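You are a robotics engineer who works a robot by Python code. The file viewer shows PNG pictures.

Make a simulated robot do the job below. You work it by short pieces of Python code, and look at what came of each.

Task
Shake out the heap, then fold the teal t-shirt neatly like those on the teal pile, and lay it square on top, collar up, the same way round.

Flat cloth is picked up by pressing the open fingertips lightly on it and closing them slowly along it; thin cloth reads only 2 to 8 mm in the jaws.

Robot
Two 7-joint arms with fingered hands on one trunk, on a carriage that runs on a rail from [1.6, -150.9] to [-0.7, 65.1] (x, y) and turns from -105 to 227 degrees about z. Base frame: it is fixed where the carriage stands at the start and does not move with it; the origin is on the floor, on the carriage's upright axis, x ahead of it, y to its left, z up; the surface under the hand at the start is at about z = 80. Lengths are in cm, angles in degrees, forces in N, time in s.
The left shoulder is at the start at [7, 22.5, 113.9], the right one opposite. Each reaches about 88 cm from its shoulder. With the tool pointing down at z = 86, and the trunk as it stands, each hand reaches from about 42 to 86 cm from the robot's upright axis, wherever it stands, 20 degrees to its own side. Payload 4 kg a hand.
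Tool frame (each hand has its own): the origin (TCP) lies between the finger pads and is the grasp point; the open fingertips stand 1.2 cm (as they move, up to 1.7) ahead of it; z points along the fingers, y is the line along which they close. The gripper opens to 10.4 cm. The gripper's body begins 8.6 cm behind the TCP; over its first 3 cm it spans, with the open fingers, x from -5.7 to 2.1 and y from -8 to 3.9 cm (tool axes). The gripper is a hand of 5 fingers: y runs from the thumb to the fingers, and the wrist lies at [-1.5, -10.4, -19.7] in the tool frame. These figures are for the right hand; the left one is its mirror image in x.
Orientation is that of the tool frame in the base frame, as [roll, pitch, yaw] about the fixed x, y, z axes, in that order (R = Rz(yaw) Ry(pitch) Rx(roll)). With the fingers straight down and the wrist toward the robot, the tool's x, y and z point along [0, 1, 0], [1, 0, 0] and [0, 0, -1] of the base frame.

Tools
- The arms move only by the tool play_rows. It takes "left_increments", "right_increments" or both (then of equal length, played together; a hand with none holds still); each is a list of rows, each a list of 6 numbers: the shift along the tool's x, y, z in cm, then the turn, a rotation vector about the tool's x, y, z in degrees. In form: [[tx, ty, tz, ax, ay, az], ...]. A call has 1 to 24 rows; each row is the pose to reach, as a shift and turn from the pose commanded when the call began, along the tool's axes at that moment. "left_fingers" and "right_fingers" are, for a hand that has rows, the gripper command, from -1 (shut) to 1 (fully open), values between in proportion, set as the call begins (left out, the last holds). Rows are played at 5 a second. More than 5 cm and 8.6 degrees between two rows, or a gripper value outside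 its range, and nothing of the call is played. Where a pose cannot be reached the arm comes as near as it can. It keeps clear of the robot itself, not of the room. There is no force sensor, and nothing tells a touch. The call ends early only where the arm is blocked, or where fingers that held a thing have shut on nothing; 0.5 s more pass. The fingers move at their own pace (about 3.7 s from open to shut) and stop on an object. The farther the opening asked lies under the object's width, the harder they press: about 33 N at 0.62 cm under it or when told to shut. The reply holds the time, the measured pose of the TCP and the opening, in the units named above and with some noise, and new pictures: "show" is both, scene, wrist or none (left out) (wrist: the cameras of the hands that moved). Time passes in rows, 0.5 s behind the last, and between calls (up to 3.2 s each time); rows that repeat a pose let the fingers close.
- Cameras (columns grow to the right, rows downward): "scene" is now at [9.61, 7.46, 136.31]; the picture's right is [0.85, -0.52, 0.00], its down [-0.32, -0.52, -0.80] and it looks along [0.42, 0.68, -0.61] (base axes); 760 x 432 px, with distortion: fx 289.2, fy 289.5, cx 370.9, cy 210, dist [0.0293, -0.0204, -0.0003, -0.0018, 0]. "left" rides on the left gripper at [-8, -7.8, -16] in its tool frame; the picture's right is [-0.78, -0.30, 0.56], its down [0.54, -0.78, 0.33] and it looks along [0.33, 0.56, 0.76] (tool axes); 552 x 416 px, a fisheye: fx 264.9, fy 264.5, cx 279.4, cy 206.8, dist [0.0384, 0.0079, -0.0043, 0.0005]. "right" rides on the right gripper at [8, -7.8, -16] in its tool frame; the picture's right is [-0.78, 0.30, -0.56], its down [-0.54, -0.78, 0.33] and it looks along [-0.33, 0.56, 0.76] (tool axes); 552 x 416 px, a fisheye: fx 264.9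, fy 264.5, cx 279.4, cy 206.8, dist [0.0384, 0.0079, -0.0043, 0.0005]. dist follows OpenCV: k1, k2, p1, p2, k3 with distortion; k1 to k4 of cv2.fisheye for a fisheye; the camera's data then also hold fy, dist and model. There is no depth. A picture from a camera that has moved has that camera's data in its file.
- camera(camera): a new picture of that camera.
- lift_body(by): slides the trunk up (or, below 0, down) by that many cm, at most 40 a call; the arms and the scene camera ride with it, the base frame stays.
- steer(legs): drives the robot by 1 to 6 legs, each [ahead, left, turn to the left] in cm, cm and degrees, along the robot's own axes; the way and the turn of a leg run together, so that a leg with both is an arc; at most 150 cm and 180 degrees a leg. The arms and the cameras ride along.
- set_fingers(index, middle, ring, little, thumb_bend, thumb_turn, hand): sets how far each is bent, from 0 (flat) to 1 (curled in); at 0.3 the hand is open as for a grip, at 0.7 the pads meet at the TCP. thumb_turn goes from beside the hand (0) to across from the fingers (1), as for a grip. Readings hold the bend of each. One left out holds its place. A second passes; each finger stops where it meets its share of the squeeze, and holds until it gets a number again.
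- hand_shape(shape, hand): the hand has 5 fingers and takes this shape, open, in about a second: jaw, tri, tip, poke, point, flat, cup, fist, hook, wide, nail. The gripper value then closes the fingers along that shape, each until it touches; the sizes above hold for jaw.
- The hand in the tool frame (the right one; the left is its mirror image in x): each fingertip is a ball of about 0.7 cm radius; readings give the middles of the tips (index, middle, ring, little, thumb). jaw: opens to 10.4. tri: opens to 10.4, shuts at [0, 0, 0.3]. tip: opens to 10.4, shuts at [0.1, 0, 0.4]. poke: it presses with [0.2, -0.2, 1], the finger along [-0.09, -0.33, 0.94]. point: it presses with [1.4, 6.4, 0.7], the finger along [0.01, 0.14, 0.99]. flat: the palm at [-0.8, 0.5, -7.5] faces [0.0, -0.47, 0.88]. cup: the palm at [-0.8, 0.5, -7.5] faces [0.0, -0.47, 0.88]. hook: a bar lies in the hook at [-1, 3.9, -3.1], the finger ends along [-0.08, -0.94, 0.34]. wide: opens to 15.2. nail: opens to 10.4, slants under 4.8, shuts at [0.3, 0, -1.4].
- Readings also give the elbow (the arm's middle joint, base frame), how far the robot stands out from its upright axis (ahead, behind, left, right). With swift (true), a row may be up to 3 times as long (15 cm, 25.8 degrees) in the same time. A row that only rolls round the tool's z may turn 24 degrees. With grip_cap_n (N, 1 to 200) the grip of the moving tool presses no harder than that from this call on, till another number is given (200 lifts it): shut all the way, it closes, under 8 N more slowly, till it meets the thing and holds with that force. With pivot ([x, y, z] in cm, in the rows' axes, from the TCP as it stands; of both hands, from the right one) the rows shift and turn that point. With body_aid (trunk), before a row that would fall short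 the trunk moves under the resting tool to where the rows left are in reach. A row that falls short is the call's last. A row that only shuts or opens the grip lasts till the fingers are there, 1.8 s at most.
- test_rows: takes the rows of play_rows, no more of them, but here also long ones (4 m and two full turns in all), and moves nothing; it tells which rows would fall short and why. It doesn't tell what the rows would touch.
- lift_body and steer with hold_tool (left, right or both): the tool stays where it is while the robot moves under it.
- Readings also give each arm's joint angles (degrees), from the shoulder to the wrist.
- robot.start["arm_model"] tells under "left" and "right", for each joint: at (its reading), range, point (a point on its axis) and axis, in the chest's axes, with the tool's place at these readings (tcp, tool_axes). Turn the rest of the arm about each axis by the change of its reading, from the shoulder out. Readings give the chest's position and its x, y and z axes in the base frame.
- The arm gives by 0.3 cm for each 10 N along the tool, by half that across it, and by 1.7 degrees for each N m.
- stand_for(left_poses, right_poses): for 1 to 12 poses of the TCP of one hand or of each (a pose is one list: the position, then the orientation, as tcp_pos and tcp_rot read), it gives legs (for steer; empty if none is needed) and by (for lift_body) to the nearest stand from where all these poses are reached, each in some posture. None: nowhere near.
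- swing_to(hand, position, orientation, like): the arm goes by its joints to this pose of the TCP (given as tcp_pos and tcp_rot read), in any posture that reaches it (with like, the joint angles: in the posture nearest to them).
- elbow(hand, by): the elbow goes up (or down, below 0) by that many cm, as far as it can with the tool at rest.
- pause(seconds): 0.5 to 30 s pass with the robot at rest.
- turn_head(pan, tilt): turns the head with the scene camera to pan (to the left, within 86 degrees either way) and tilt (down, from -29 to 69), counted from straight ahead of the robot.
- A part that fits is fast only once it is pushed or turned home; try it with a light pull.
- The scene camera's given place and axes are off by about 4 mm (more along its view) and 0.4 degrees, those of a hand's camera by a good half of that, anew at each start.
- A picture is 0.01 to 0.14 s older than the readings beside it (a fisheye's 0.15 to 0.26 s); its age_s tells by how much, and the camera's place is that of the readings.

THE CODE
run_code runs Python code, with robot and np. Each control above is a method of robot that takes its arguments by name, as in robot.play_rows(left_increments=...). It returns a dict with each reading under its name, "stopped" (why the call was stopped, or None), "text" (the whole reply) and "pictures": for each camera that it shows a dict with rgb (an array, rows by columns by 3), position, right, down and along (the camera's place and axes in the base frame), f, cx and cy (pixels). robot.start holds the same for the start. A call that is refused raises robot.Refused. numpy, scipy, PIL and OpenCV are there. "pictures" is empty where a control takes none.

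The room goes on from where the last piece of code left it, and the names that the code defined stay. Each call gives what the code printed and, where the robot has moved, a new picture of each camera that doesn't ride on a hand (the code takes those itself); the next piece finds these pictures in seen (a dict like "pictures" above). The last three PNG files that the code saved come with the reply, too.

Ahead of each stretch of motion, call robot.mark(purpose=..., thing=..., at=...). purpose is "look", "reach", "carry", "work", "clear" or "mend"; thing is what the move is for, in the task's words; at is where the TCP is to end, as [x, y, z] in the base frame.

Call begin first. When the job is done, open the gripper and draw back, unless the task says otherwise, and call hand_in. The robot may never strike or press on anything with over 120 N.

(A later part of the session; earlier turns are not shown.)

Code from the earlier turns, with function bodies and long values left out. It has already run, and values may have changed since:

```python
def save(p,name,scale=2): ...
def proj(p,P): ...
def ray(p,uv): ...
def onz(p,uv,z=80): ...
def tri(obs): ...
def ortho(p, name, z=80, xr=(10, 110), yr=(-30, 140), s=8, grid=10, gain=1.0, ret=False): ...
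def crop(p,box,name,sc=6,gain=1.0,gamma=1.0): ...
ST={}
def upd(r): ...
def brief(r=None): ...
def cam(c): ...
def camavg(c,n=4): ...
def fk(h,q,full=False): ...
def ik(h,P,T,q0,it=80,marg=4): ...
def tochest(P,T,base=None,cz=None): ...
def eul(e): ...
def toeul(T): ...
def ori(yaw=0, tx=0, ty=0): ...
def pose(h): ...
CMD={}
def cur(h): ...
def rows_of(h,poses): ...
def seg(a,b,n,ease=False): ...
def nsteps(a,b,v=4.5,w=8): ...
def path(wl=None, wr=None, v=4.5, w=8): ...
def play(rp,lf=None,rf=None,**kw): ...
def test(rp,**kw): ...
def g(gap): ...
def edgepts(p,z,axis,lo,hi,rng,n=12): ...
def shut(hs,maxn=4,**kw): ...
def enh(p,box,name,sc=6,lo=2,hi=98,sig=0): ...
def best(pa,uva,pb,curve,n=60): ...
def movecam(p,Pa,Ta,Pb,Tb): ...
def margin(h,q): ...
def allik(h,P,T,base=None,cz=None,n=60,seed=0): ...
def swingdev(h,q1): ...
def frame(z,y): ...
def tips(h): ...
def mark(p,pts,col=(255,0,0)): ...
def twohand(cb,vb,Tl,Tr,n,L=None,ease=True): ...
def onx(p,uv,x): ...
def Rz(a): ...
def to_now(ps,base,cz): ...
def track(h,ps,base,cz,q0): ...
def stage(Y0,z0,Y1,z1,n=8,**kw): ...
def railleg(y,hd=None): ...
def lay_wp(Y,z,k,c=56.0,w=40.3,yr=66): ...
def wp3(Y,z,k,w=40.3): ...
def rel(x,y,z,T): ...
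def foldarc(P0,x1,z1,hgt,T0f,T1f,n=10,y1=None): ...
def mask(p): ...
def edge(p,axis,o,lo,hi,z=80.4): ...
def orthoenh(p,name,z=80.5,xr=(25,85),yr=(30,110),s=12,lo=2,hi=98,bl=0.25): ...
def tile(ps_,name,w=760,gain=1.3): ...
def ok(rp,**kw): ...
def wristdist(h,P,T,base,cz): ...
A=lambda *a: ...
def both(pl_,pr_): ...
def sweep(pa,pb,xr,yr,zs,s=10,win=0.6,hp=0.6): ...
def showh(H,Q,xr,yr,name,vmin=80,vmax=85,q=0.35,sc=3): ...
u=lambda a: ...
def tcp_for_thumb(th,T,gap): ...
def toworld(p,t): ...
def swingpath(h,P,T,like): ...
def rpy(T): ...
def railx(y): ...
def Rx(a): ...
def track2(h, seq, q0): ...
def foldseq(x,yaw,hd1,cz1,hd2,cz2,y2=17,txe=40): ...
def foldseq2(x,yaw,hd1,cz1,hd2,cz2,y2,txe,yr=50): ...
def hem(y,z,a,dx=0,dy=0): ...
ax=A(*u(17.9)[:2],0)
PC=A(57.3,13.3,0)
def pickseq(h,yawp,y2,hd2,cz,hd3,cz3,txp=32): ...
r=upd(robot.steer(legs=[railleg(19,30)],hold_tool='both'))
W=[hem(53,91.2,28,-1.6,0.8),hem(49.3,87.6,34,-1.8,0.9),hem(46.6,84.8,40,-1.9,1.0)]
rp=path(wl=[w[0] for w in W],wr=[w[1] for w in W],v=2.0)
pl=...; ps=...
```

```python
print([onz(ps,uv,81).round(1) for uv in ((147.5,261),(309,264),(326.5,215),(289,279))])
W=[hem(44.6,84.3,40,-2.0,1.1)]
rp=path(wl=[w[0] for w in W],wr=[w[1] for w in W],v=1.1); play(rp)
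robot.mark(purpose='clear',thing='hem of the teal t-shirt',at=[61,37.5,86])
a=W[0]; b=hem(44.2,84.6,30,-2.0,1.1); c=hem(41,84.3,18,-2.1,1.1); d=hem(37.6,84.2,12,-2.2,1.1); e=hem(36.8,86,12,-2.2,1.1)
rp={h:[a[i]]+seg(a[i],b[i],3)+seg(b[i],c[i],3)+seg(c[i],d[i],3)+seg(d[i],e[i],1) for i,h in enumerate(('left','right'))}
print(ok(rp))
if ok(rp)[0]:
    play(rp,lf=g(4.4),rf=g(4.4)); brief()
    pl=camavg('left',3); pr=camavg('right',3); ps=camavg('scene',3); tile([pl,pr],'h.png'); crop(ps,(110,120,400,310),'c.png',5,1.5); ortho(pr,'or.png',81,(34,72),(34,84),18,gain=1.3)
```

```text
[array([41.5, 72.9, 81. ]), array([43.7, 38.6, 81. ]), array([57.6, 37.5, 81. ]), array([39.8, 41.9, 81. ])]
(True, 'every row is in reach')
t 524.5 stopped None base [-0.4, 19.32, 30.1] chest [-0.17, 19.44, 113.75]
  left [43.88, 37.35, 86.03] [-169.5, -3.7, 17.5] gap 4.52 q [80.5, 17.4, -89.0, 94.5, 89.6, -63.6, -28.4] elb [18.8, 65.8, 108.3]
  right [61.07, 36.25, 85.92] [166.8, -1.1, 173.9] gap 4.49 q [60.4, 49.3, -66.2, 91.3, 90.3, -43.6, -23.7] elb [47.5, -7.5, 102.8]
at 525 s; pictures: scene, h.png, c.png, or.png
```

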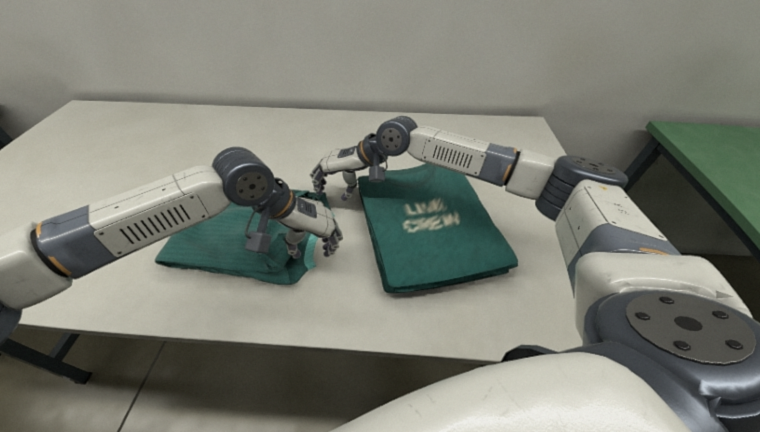

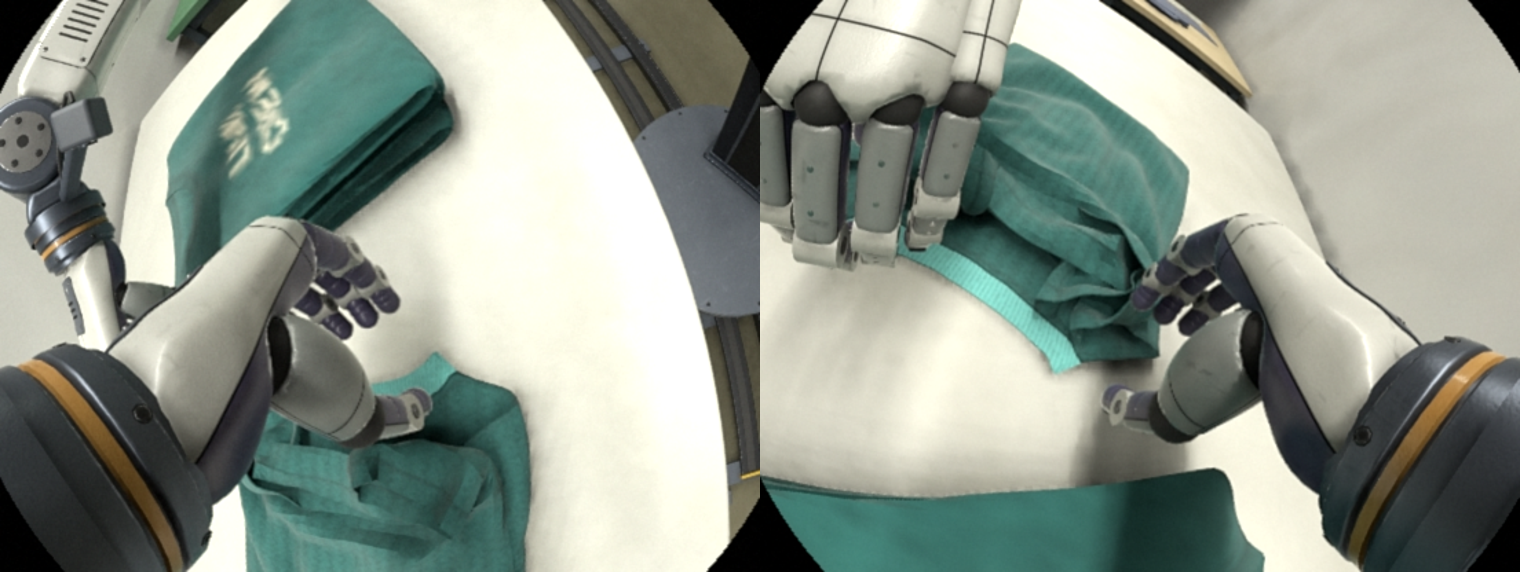

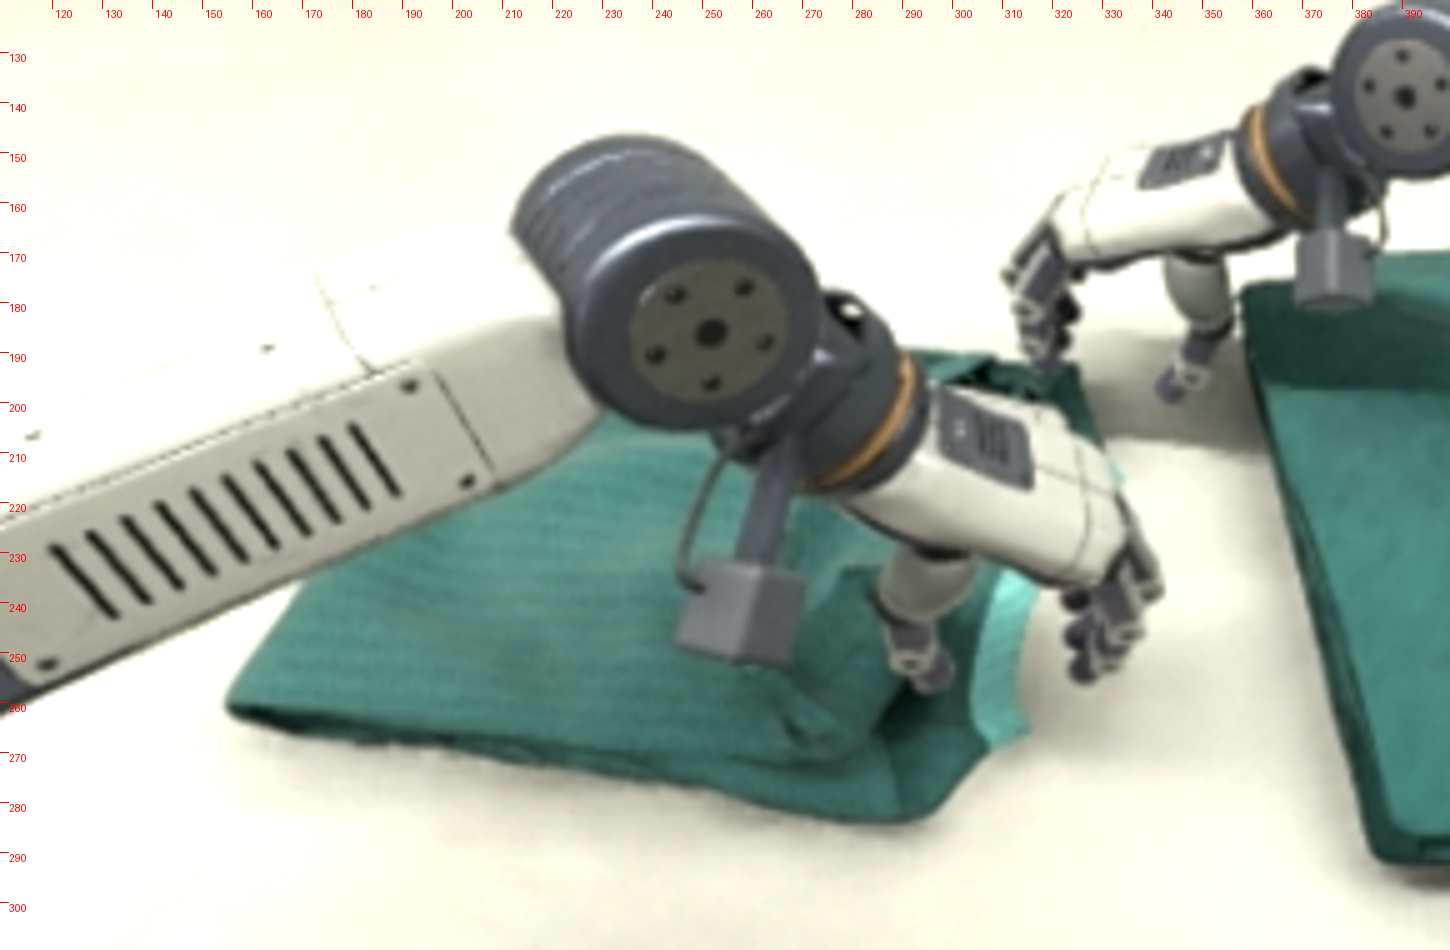

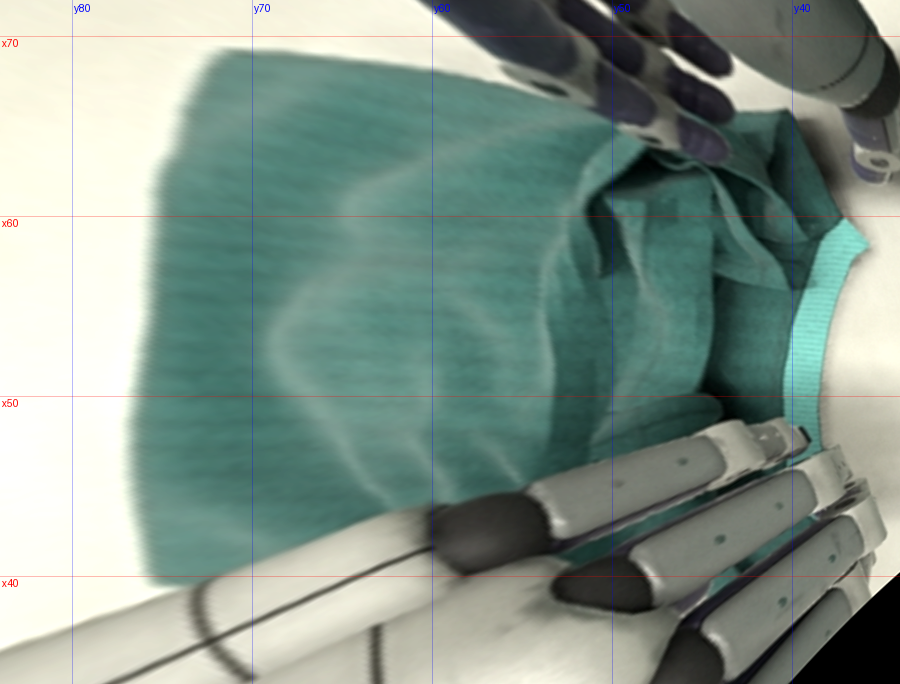

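```python
pl=camavg('left',6); pr=camavg('right',6)
crop(pl,(160,240,400,416),'c1.png',6,1.6); crop(pr,(110,70,330,280),'c2.png',6,1.7)
ortho(pl,'ol.png',82.5,(36,70),(34,62),30,gain=1.5)
```

```text
at 525 s; pictures: c1.png, c2.png, ol.png
```

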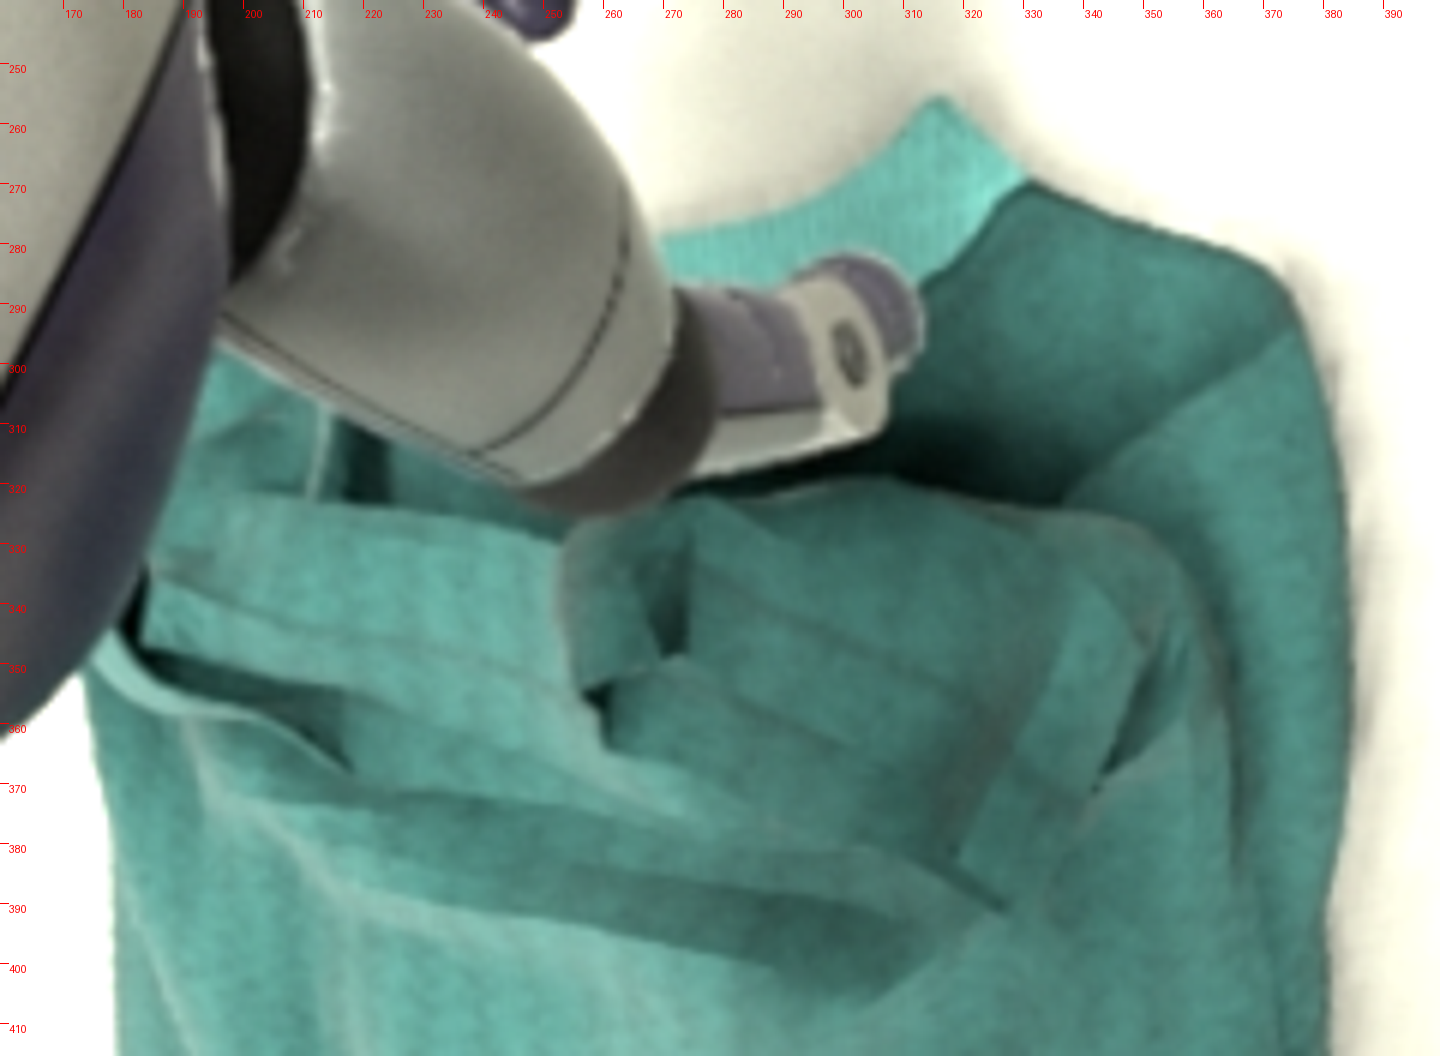

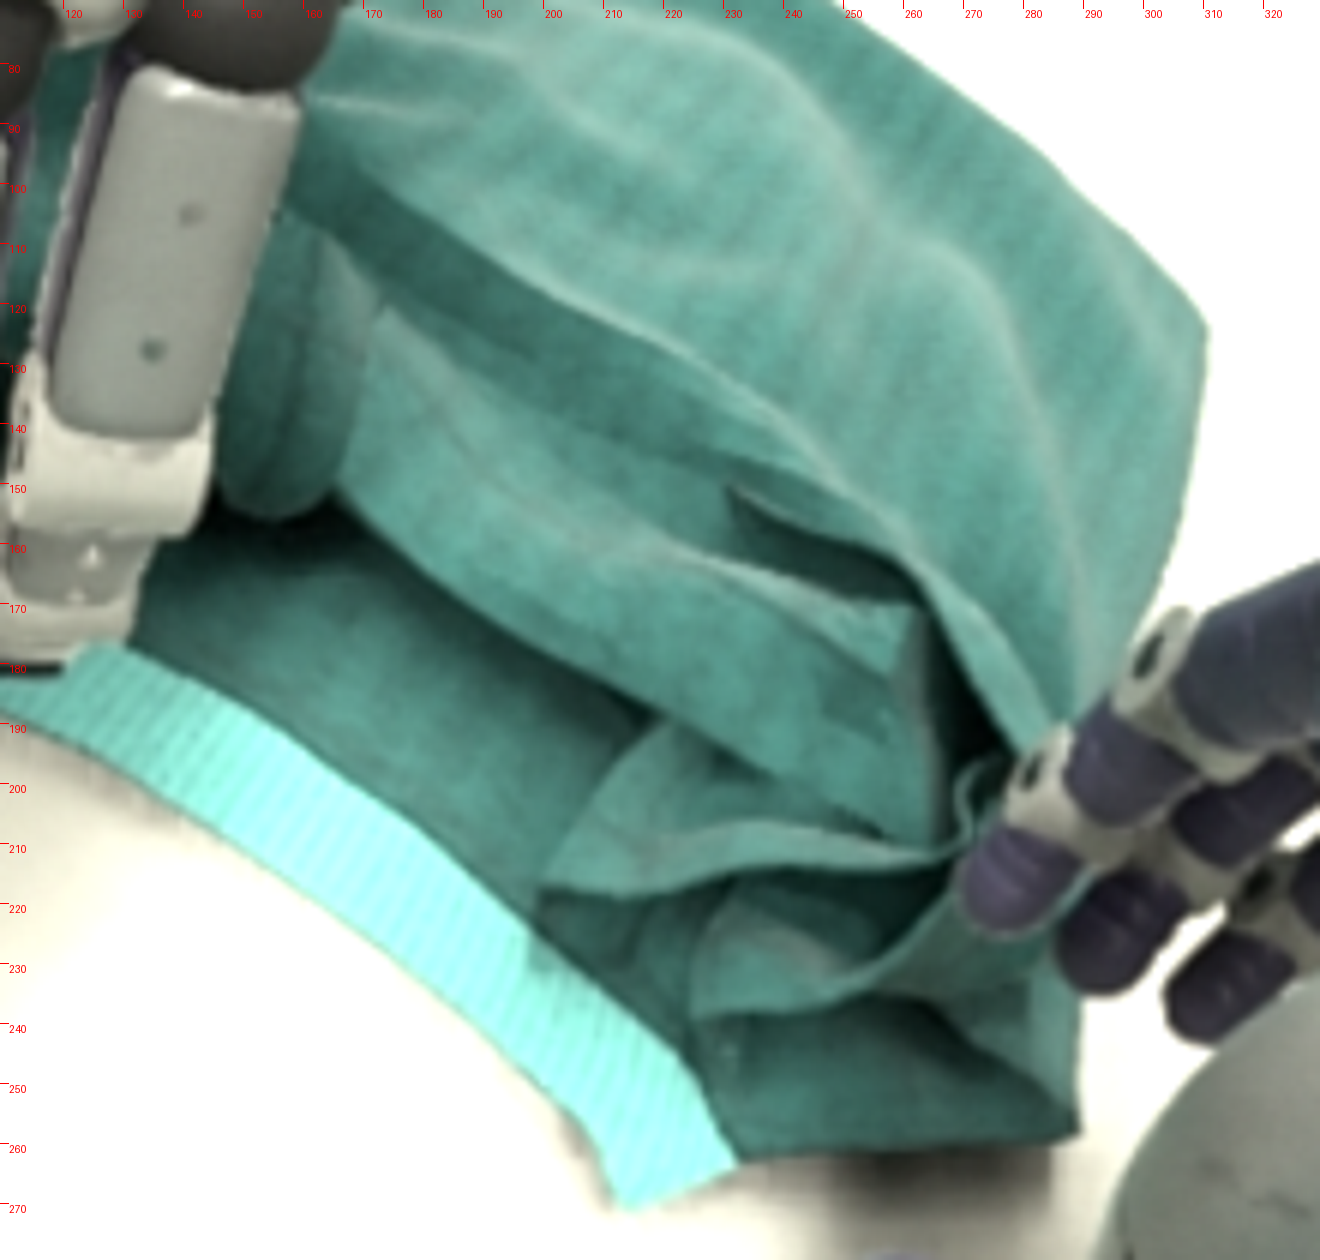

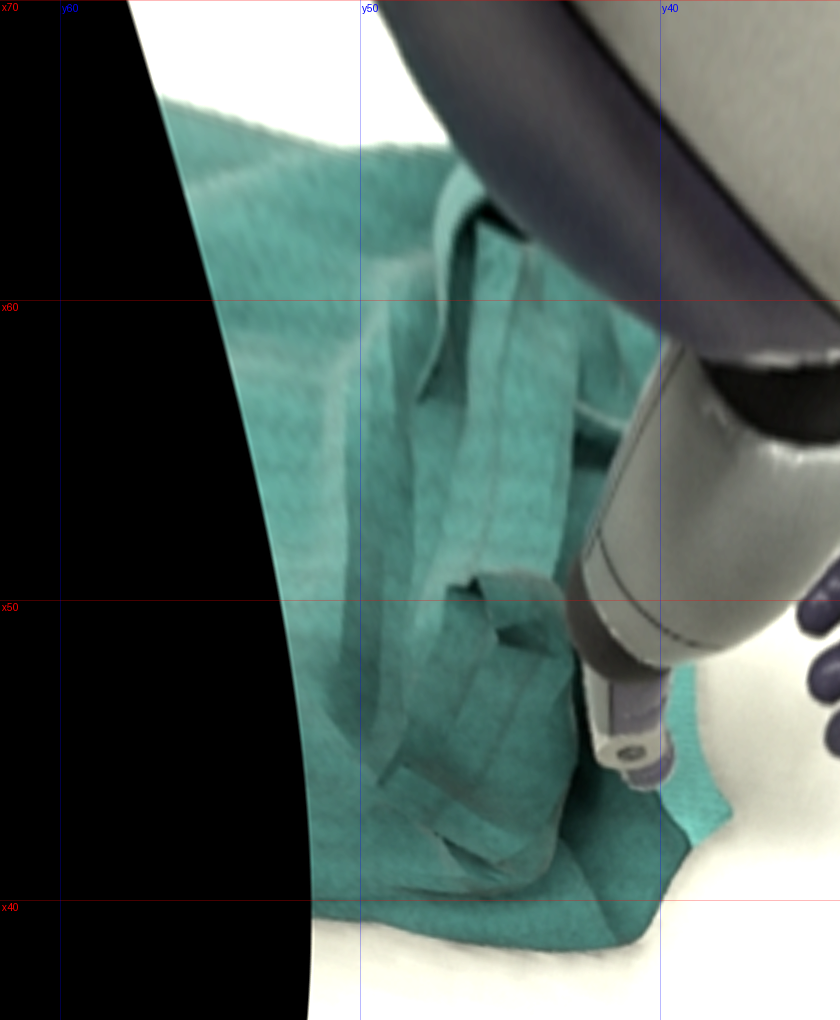

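```python
for k,(a,b) in {'tipA':((218,368),(230,150)),'cornerB':((183,347),(263,170)),'flapcorner':((257,355),(173,121)),'c2':((252,332),(165,150))}.items():
    X,r=tri([(pl,a),(pr,b)]); print(k,X.round(1),r)
xr=(44,68); yr=(36,58)
H,Q=sweep(pl,pr,xr,yr,np.arange(80,87,0.1),win=0.55); showh(H,Q,xr,yr,'hh.png',vmax=86)
ortho(pr,'or.png',83.5,xr,yr,30,gain=1.5); ortho(pl,'ol.png',83.5,xr,yr,30,gain=1.5)
print(onz(ps,(155,261),81.5))
```

```text
tipA [55.9 47.8 83.2] [0.05 0.05]
cornerB [59.2 45.3 85. ] [0.1 0.1]
flapcorner [49.5 45.7 84.1] [0.21 0.21]
c2 [50.4 43.6 82.9] [0.1 0.1]
[41.32355063 70.78759669 81.5       ]
at 525 s; pictures: hh.png, or.png, ol.png
```

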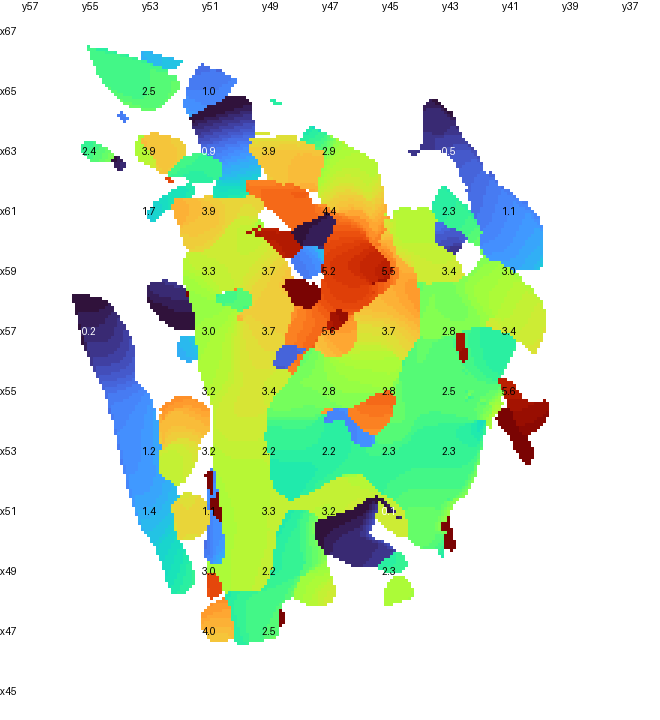

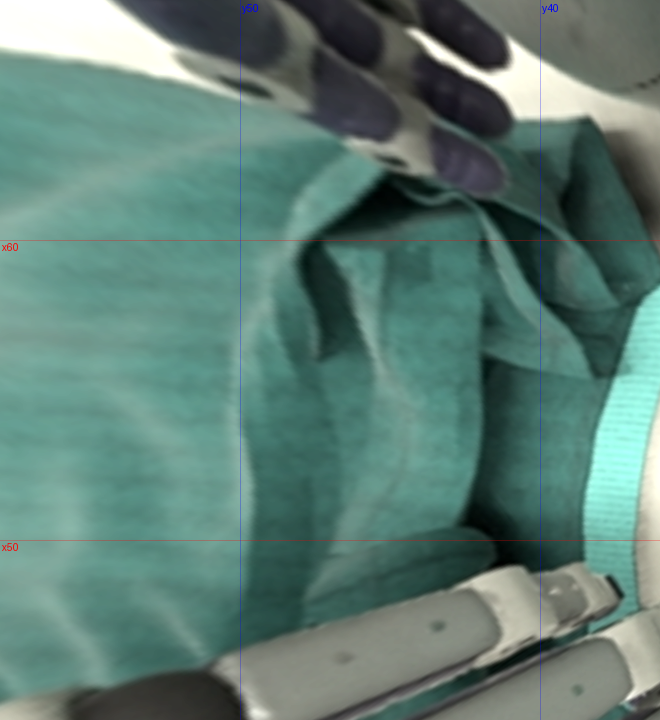

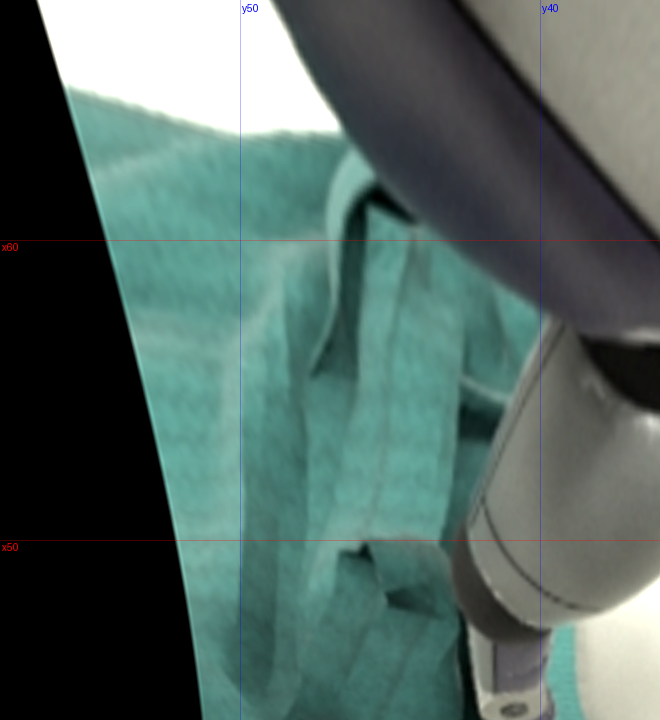

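```python
robot.mark(purpose='work',thing='turned-back hem of the teal t-shirt',at=[60,35,83.5])
TLw=ori(-75,25,0); TRw=ori(95,-22,0)
def tcp_for_fingers(f,T,gap,h='right'): return np.array(f,float)-T@np.array([-0.6 if h=='right' else 0.6,gap/2+0.8,0.35])
Lp=[(45,45,87.5),(45.3,51,86),(45.3,50.6,83.15)]
Rp=[(60.3,45,88.5),(60.3,51.2,86.8),(60.3,50.8,84.15)]
rp=path(wl=[(tcp_for_thumb(p,TLw,5.5),TLw) for p in Lp],wr=[(tcp_for_fingers(p,TRw,6),TRw) for p in Rp],v=[3,3,1.5],w=8); print(ok(rp),len(rp['left']))
print([p[0].round(1) for p in rp['left']]); print([p[0].round(1) for p in rp['right']])
```

```text
(True, 'every row is in reach') 10
[array([44.2, 38.3, 86.7]), array([44.6, 39.2, 87.3]), array([45. , 40.1, 88. ]), array([45.4, 41.1, 88.6]), array([45.8, 42. , 89.3]), array([45.9, 44. , 88.8]), array([46. , 46. , 88.3]), array([46.1, 48. , 87.8]), array([46.1, 47.8, 86.3]), array([46.1, 47.6, 84.9])]
[array([60.7, 37.3, 86.8]), array([60.5, 38.4, 87.7]), array([60.4, 39.4, 88.5]), array([60.2, 40.5, 89.4]), array([60. , 41.6, 90.2]), array([60. , 43.6, 89.7]), array([60. , 45.7, 89.1]), array([60. , 47.8, 88.5]), array([60. , 47.6, 87.2]), array([60. , 47.4, 85.9])]
at 525 s; pictures: scene
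```

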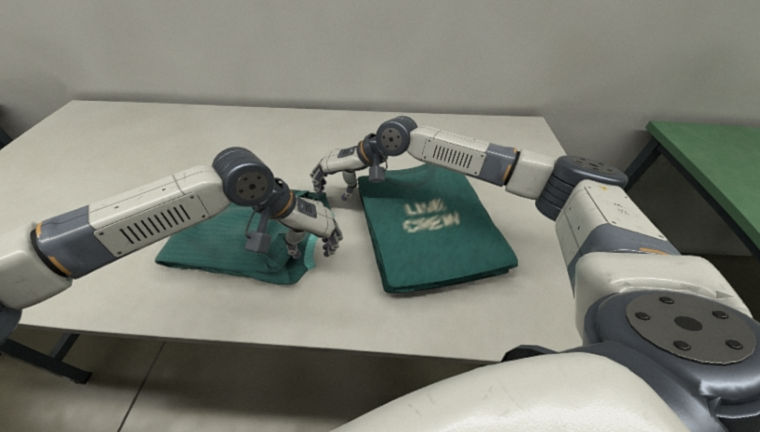

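```python
play(rp,lf=g(5.5),rf=g(6.0)); brief(); print(tips('left').round(1),tips('right').round(1))
pl=camavg('left',3); pr=camavg('right',3); crop(pl,(170,120,420,370),'c1.png',4,1.5); crop(pr,(120,130,370,380),'c2.png',4,1.5)
```

```text
t 527.3 stopped None base [-0.4, 19.32, 30.1] chest [-0.18, 19.38, 113.86]
  left [46.12, 47.6, 84.92] [154.8, -0.1, 14.9] gap 5.36 q [60.8, 28.2, -67.0, 72.3, 123.5, -68.6, -78.8] elb [11.1, 68.5, 99.5]
  right [60.14, 47.32, 85.89] [-158.1, 0.1, -175.1] gap 5.8 q [79.5, 10.9, -78.2, 50.5, 82.6, -77.3, -27.3] elb [48.2, 16.1, 108.1]
[[46.3 44.3 85.9]
 [48.  44.7 86. ]
 [49.6 45.3 86.5]
 [50.9 45.9 87.6]
 [45.3 50.5 83.2]] [[59.2 50.6 84.2]
 [61.  50.7 84.1]
 [62.6 50.9 84.5]
 [64.  51.8 85.5]
 [60.5 43.7 87.1]]
at 527 s; pictures: scene, c1.png, c2.png
```

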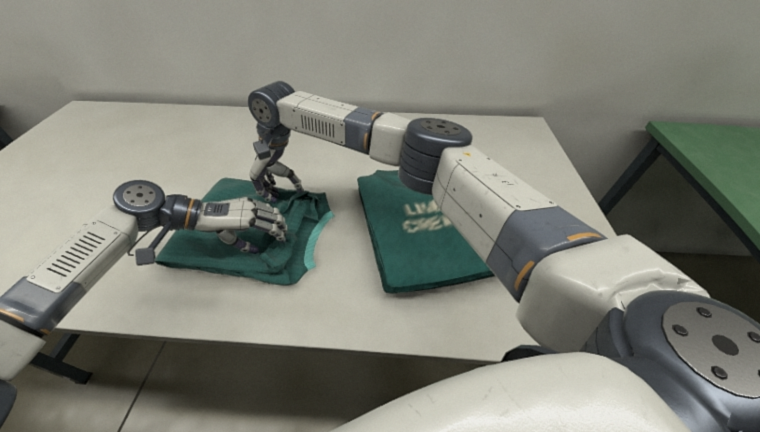

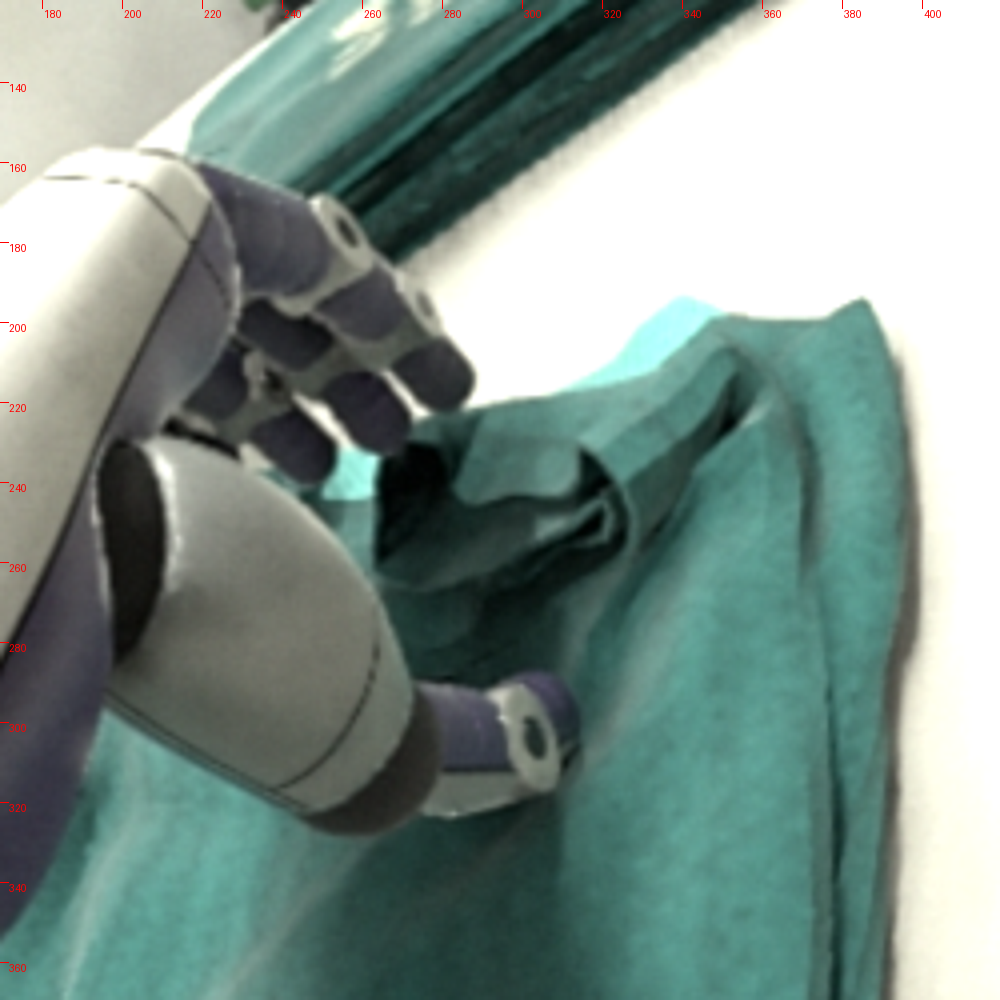

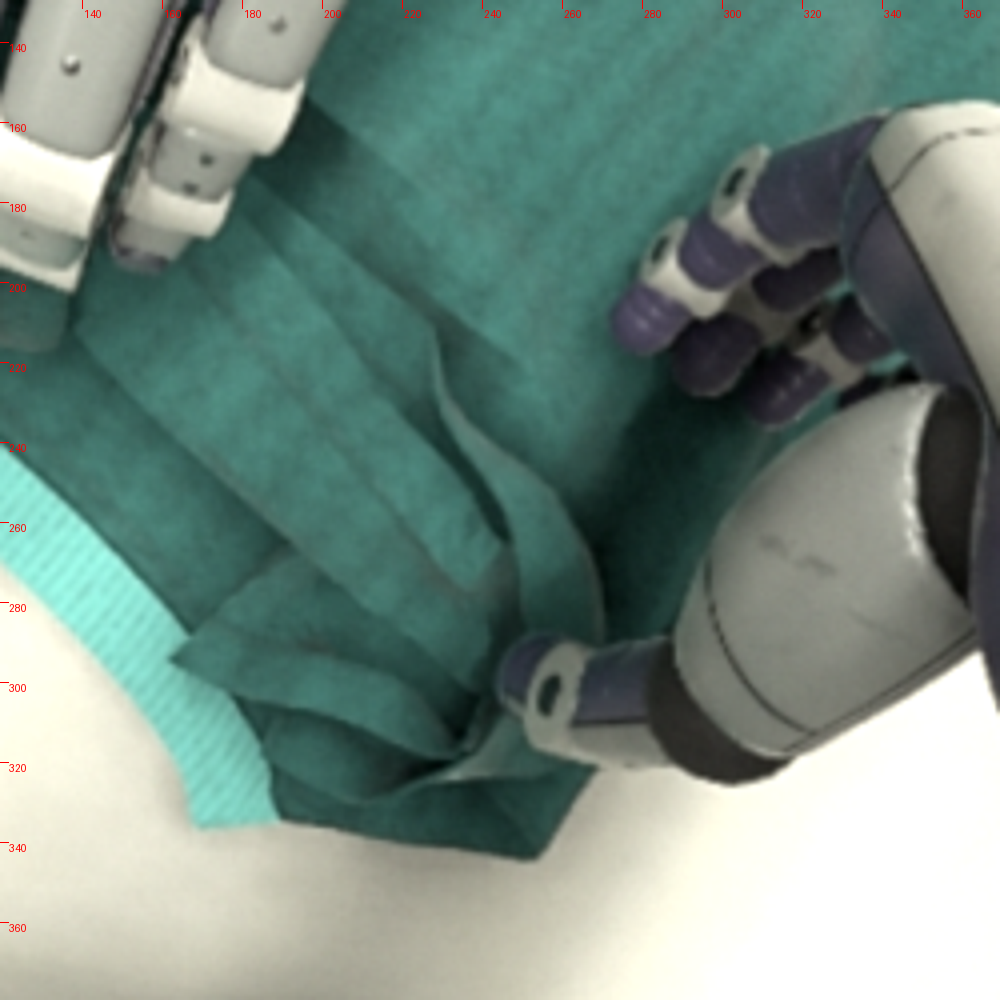

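```python
Lp=[(45.5,48.8,82.65),(45.5,46,82.9),(45.3,43,83.5),(45,40.5,83.1),(44.8,38,82.6),(44.8,36.5,84.2)]
Rp=[(60.2,48.5,83.5),(60.2,45.5,83.5),(60.2,42.5,83.6),(60.2,40,83.1),(60.2,37.8,82.7),(60.2,36.8,84.4)]
rp=path(wl=[(tcp_for_thumb(p,TLw,5.5),TLw) for p in Lp],wr=[(tcp_for_fingers(p,TRw,6),TRw) for p in Rp],v=1.6); print(ok(rp),len(rp['left']))
print(rp['left'][-2][0].round(1),rp['right'][-2][0].round(1))
if ok(rp)[0]:
    play(rp); brief(); print(tips('left').round(1),tips('right').round(1))
    pl=camavg('left',4); pr=camavg('right',4); ps=camavg('scene',4); tile([pl,pr],'h.png'); crop(ps,(110,120,400,310),'c.png',5,1.5); ortho(pr,'or.png',81.5,(34,72),(30,80),18,gain=1.3)
```

```text
(True, 'every row is in reach') 12
[45.6 34.3 85.2] [59.9 33.9 85.3]
t 530.3 stopped None base [-0.4, 19.32, 30.1] chest [-0.19, 19.42, 113.72]
  left [45.65, 33.53, 85.98] [154.8, -0.1, 14.9] gap 5.38 q [60.7, 21.4, -73.0, 86.8, 113.6, -53.0, -61.3] elb [14.0, 65.8, 98.4]
  right [60.07, 33.32, 86.17] [-158.1, 0.1, -175.1] gap 5.86 q [77.4, 36.7, -79.3, 81.1, 85.2, -77.4, -22.4] elb [50.6, 1.0, 107.89]
[[45.8 30.3 87. ]
 [47.5 30.6 87.1]
 [49.1 31.2 87.5]
 [50.4 31.9 88.7]
 [44.9 36.4 84.3]] [[59.1 36.6 84.5]
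 [60.9 36.7 84.4]
 [62.5 36.9 84.8]
 [63.9 37.8 85.8]
 [60.4 29.7 87.3]]
at 530 s; pictures: scene, h.png, c.png, or.png
```

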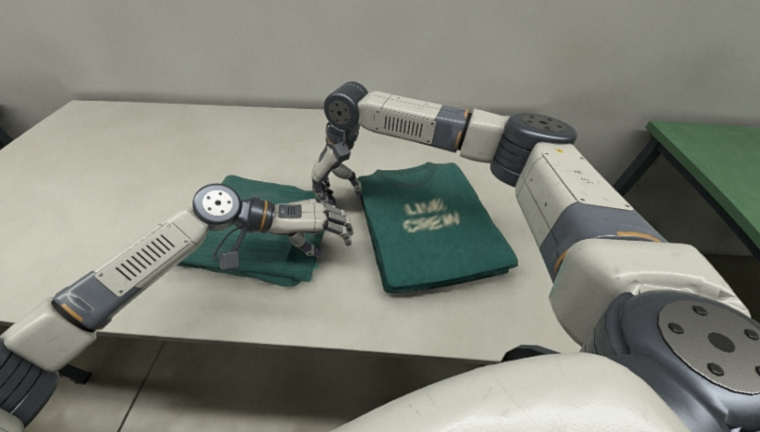

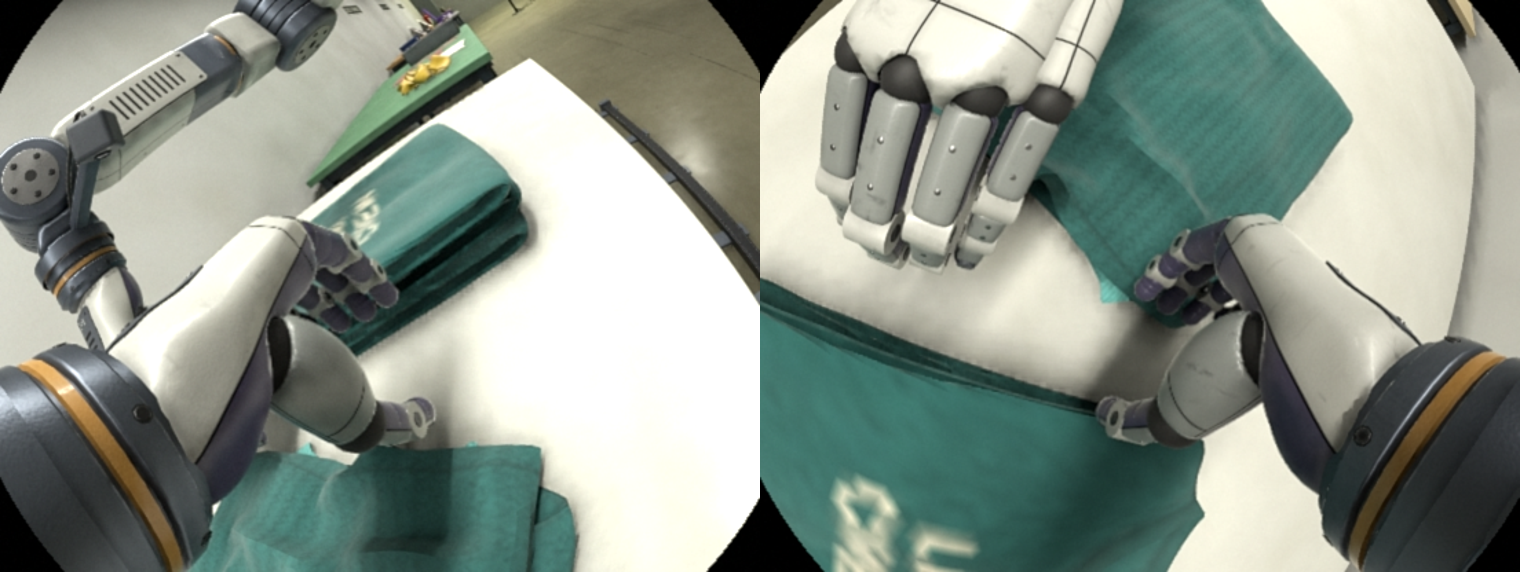

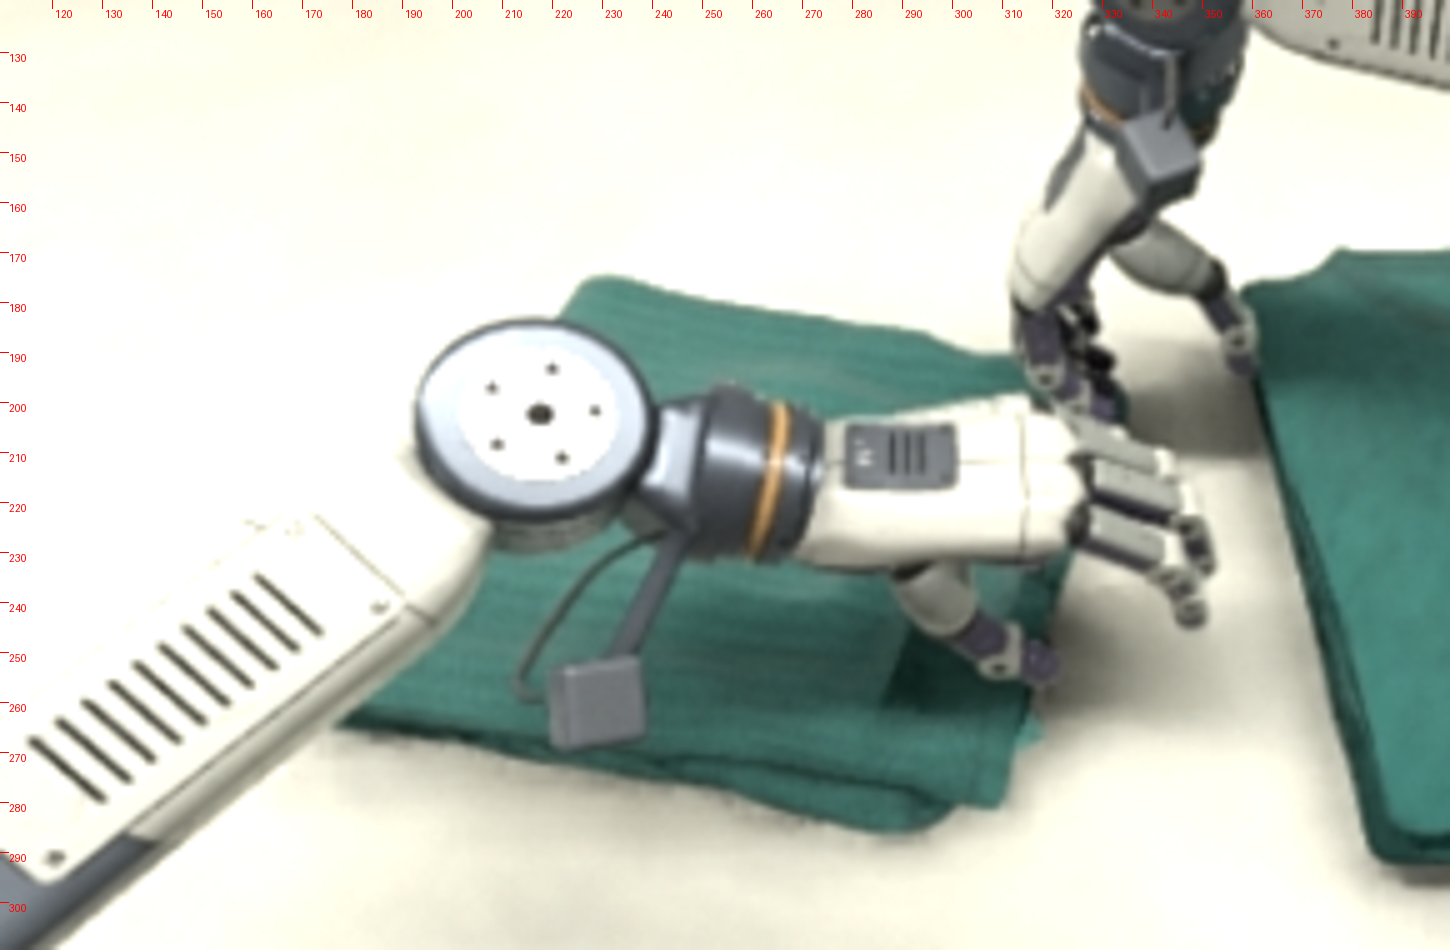

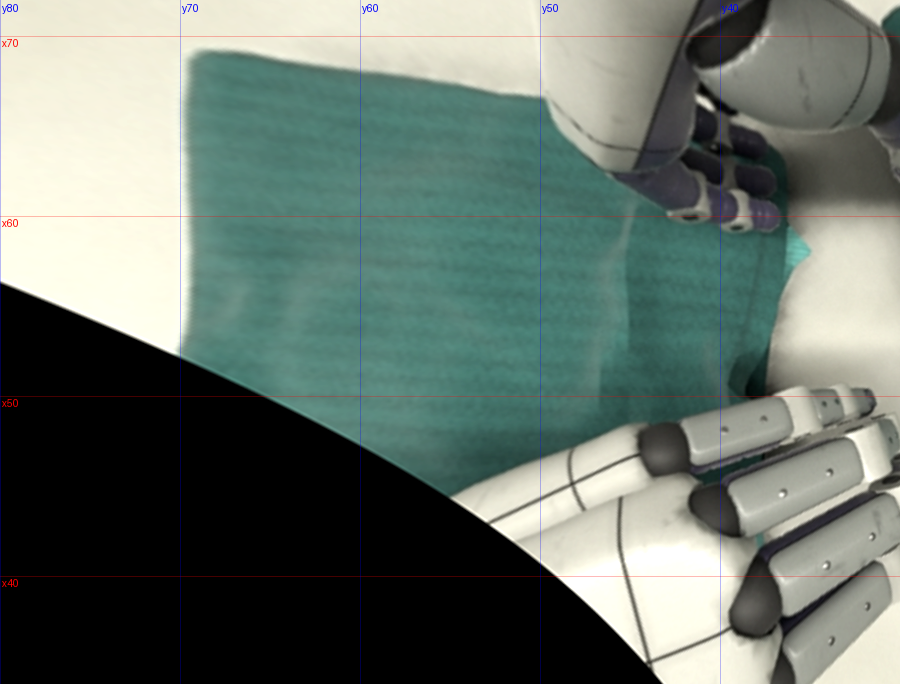

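```python
def xfer(h,yawp,czh,b3y=-2,hd3=18,txh=0,czf=None):
    czf=czf or czh
    b2=tuple(ST['robot x, y, heading']); b3=(railx(b3y),b3y,hd3); sg=1 if h=='left' else -1; off=yawp-87; hw=8.4
    def hp(c,yw,z,tx): return (A(c[0],c[1],z)+sg*hw*A(*u(yw+90)[:2],0),Rz(yw-90)@Rx(tx)@Rz(90-yw)@ori(yw+off,0,0))
    s=[]
    s.append((*hp((51.6,40),87,86,0),b2,113.8)); s.append((*hp((51.6,41),87,81.5,0),b2,113.8)); s.append((*hp((51.8,46),87,90,0),b2,113.8))
    z1=90+czh-113.8
    s.append((*hp((51.8,46),87,z1,0),b2,czh)); s.append((*hp((51.8,46),87,118.5,txh),b2,czh))
    relc=Rz(-b2[2])@A(51.8-b2[0],46-b2[1],0); c3=Rz(hd3)@relc+A(b3[0],b3y,0); y3=87-b2[2]+hd3; cT=PC-15*ax
    for f in (0,0.33,0.66,1): s.append((*hp(c3*(1-f)+cT*f,y3+(17.9-y3)*f,118.5,txh),b3,czh))
    for d,z,t,c in ((-15,115,txh,czh),(-6,106,txh*0.6,czh),(4,96.5,0,czf),(13,88,-5,czf)): s.append((*hp(PC+d*ax,17.9,z,t),b3,c))
    return s
for czh,txh in ((130,15),(136,10),(130,25)):
    for h,yawp,q0s in (('left',60,[[60,15,-80,100,40,-80,110],[20,5,-50,100,-20,-100,80]]),('right',105,[[77,36,-79,81,85,-60,-35]])):
        for q0 in q0s:
            sq=xfer(h,yawp,czh,txh=txh); tr=track2(h,sq,q0)
            print(czh,txh,h,'err',[t[0] for t in tr if t[0]>0.1],'marg',[t[1] for t in tr]); print('    ',tr[1][2],tr[4][2],tr[8][2],tr[-1][2],[wristdist(h,*s) for s in sq])
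```

```text
130 15 left err [] marg [7, 14, 17, 19, 14, 17, 22, 10, 4, 3, 24, 43, 32]
     [81, 7, -103, 101, 49, -101, 127] [120, 5, -110, 105, 76, -101, 121] [117, 40, -104, 139, 54, -70, 82] [72, 10, -95, 41, 82, -38, 8] [44.6, 45.4, 43.3, 43.3, 43.8, 43.8, 36.1, 30.4, 27.2, 26.7, 37.3, 51.2, 63.6]
130 15 left err [3.4, 3.4, 1.6, 1.3, 2.1, 0.4] marg [0, 4, 1, 1, 1, 1, 1, 1, 1, 1, 17, 24, 20]
     [21, -14, -42, 101, -34, -111, 57] [35, -22, -36, 110, -54, -114, 28] [24, -22, -20, 141, -14, -114, -20] [51, -2, -24, 41, 25, -59, -11] [44.6, 45.4, 43.3, 43.3, 43.8, 43.8, 36.1, 30.4, 27.2, 26.7, 37.3, 51.2, 63.6]
130 15 right err [0.3, 0.7] marg [51, 54, 47, 47, 49, 48, 40, 17, 1, 1, 20, 52, 40]
     [67, 33, -73, 71, 97, -61, -47] [79, 32, -61, 75, 102, -66, -41] [86, 50, -72, 143, 51, -89, 69] [67, 18, -84, 49, 64, -44, 20] [55.1, 56.5, 58.0, 58.0, 55.3, 55.3, 44.4, 33.8, 24.8, 24.3, 35.3, 49.5, 62.1]
136 10 left err [] marg [7, 14, 17, 19, 16, 19, 22, 11, 6, 6, 29, 43, 21]
     [81, 7, -103, 101, 49, -101, 127] [111, 7, -110, 106, 71, -99, 124] [108, 39, -108, 138, 48, -68, 83] [65, 1, -92, 23, 88, -34, -7] [44.6, 45.4, 43.3, 43.3, 43.3, 43.3, 36.1, 30.9, 28.1, 28.2, 39.4, 53.2, 65.9]
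136 10 left err [1.6, 1.6, 0.5] marg [0, 4, 1, 1, 1, 1, 1, 1, 1, 4, 25, 27, 18]
     [21, -14, -42, 101, -34, -111, 57] [30, -22, -34, 108, -50, -114, 33] [18, -22, -17, 138, -12, -114, -21] [55, -5, -27, 23, 31, -45, -17] [44.6, 45.4, 43.3, 43.3, 43.3, 43.3, 36.1, 30.9, 28.1, 28.2, 39.4, 53.2, 65.9]
136 10 right err [] marg [51, 54, 47, 47, 49, 49, 42, 19, 1, 2, 25, 57, 34]
     [67, 33, -73, 71, 97, -61, -47] [76, 31, -64, 73, 99, -65, -42] [75, 51, -73, 142, 43, -87, 68] [62, 12, -81, 36, 66, -37, 12] [55.1, 56.5, 58.0, 58.0, 56.0, 56.0, 45.3, 34.9, 25.7, 25.9, 37.5, 51.5, 64.4]
130 25 left err [0.6, 0.8] marg [7, 14, 17, 19, 10, 14, 20, 7, 1, 1, 21, 39, 32]
     [81, 7, -103, 101, 49, -101, 127] [122, -1, -114, 104, 75, -104, 123] [120, 36, -111, 143, 41, -73, 90] [72, 10, -98, 41, 84, -37, 9] [44.6, 45.4, 43.3, 43.3, 44.1, 44.1, 35.3, 28.5, 24.4, 24.3, 35.8, 51.2, 63.6]
130 25 left err [1.8, 1.8, 0.7, 0.8] marg [0, 4, 1, 1, 1, 1, 0, 0, 1, 1, 21, 30, 23]
     [21, -14, -42, 101, -34, -111, 57] [35, -22, -41, 107, -61, -114, 26] [29, -10, -26, 143, -6, -114, -7] [53, 0, -32, 41, 32, -57, -8] [44.6, 45.4, 43.3, 43.3, 44.1, 44.1, 35.3, 28.5, 24.4, 24.3, 35.8, 51.2, 63.6]
130 25 right err [2.6, 2.9] marg [51, 54, 47, 47, 56, 56, 35, 11, 1, 1, 17, 52, 40]
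     [67, 33, -73, 71, 97, -61, -47] [72, 35, -56, 80, 104, -58, -46] [78, 47, -67, 143, 41, -93, 65] [66, 18, -80, 49, 62, -45, 19] [55.1, 56.5, 58.0, 58.0, 53.7, 53.7, 42.1, 31.0, 21.8, 21.7, 33.8, 49.5, 62.1]
at 530 s; pictures: none, as the robot has not moved
```

```python
robot.mark(purpose='reach',thing='collar end of the folded teal t-shirt',at=[60.2,40.4,81.6])
TLp=ori(58,0,0); TRp=ori(106,0,0)
wl=[(A(44,37,88),ori(-10,5,0)),(A(43.3,40.5,86),TLp)]; wr=[(A(60.5,36,88),ori(100,-10,0)),(A(60.4,39.6,86),TRp)]
rp=path(wl=wl,wr=wr,v=3,w=8.3); print(ok(rp),len(rp['left']))
for t in track('left',rp['left'][::3]+[rp['left'][-1]],ST['robot x, y, heading'],113.8,ST['left_joint angles']): print(t)
```

```text
(True, 'every row is in reach') 18
(np.float64(0.0), 46, [59, 23, -72, 92, 104, -49, -49], [35.0, 34.0, -16.0], [51.0, 7.0, -14.0])
(np.float64(0.0), 38, [65, 28, -79, 105, 74, -42, -3], [35.0, 37.0, -13.0], [46.0, 7.0, -11.0])
(np.float64(0.0), 30, [65, 26, -77, 114, 47, -59, 34], [36.0, 36.0, -13.0], [41.0, 4.0, -9.0])
(np.float64(0.0), 28, [67, 21, -80, 116, 36, -78, 59], [37.0, 33.0, -12.0], [38.0, 1.0, -7.0])
(np.float64(0.0), 23, [72, 16, -86, 114, 34, -92, 84], [39.0, 30.0, -10.0], [37.0, -2.0, -8.0])
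(np.float64(0.0), 14, [81, 11, -95, 109, 44, -100, 110], [40.0, 27.0, -6.0], [37.0, -5.0, -8.0])
(np.float64(0.0), 15, [90, 6, -104, 104, 57, -99, 127], [41.0, 24.0, -0.0], [39.0, -7.0, -8.0])
at 530 s; pictures: scene
```

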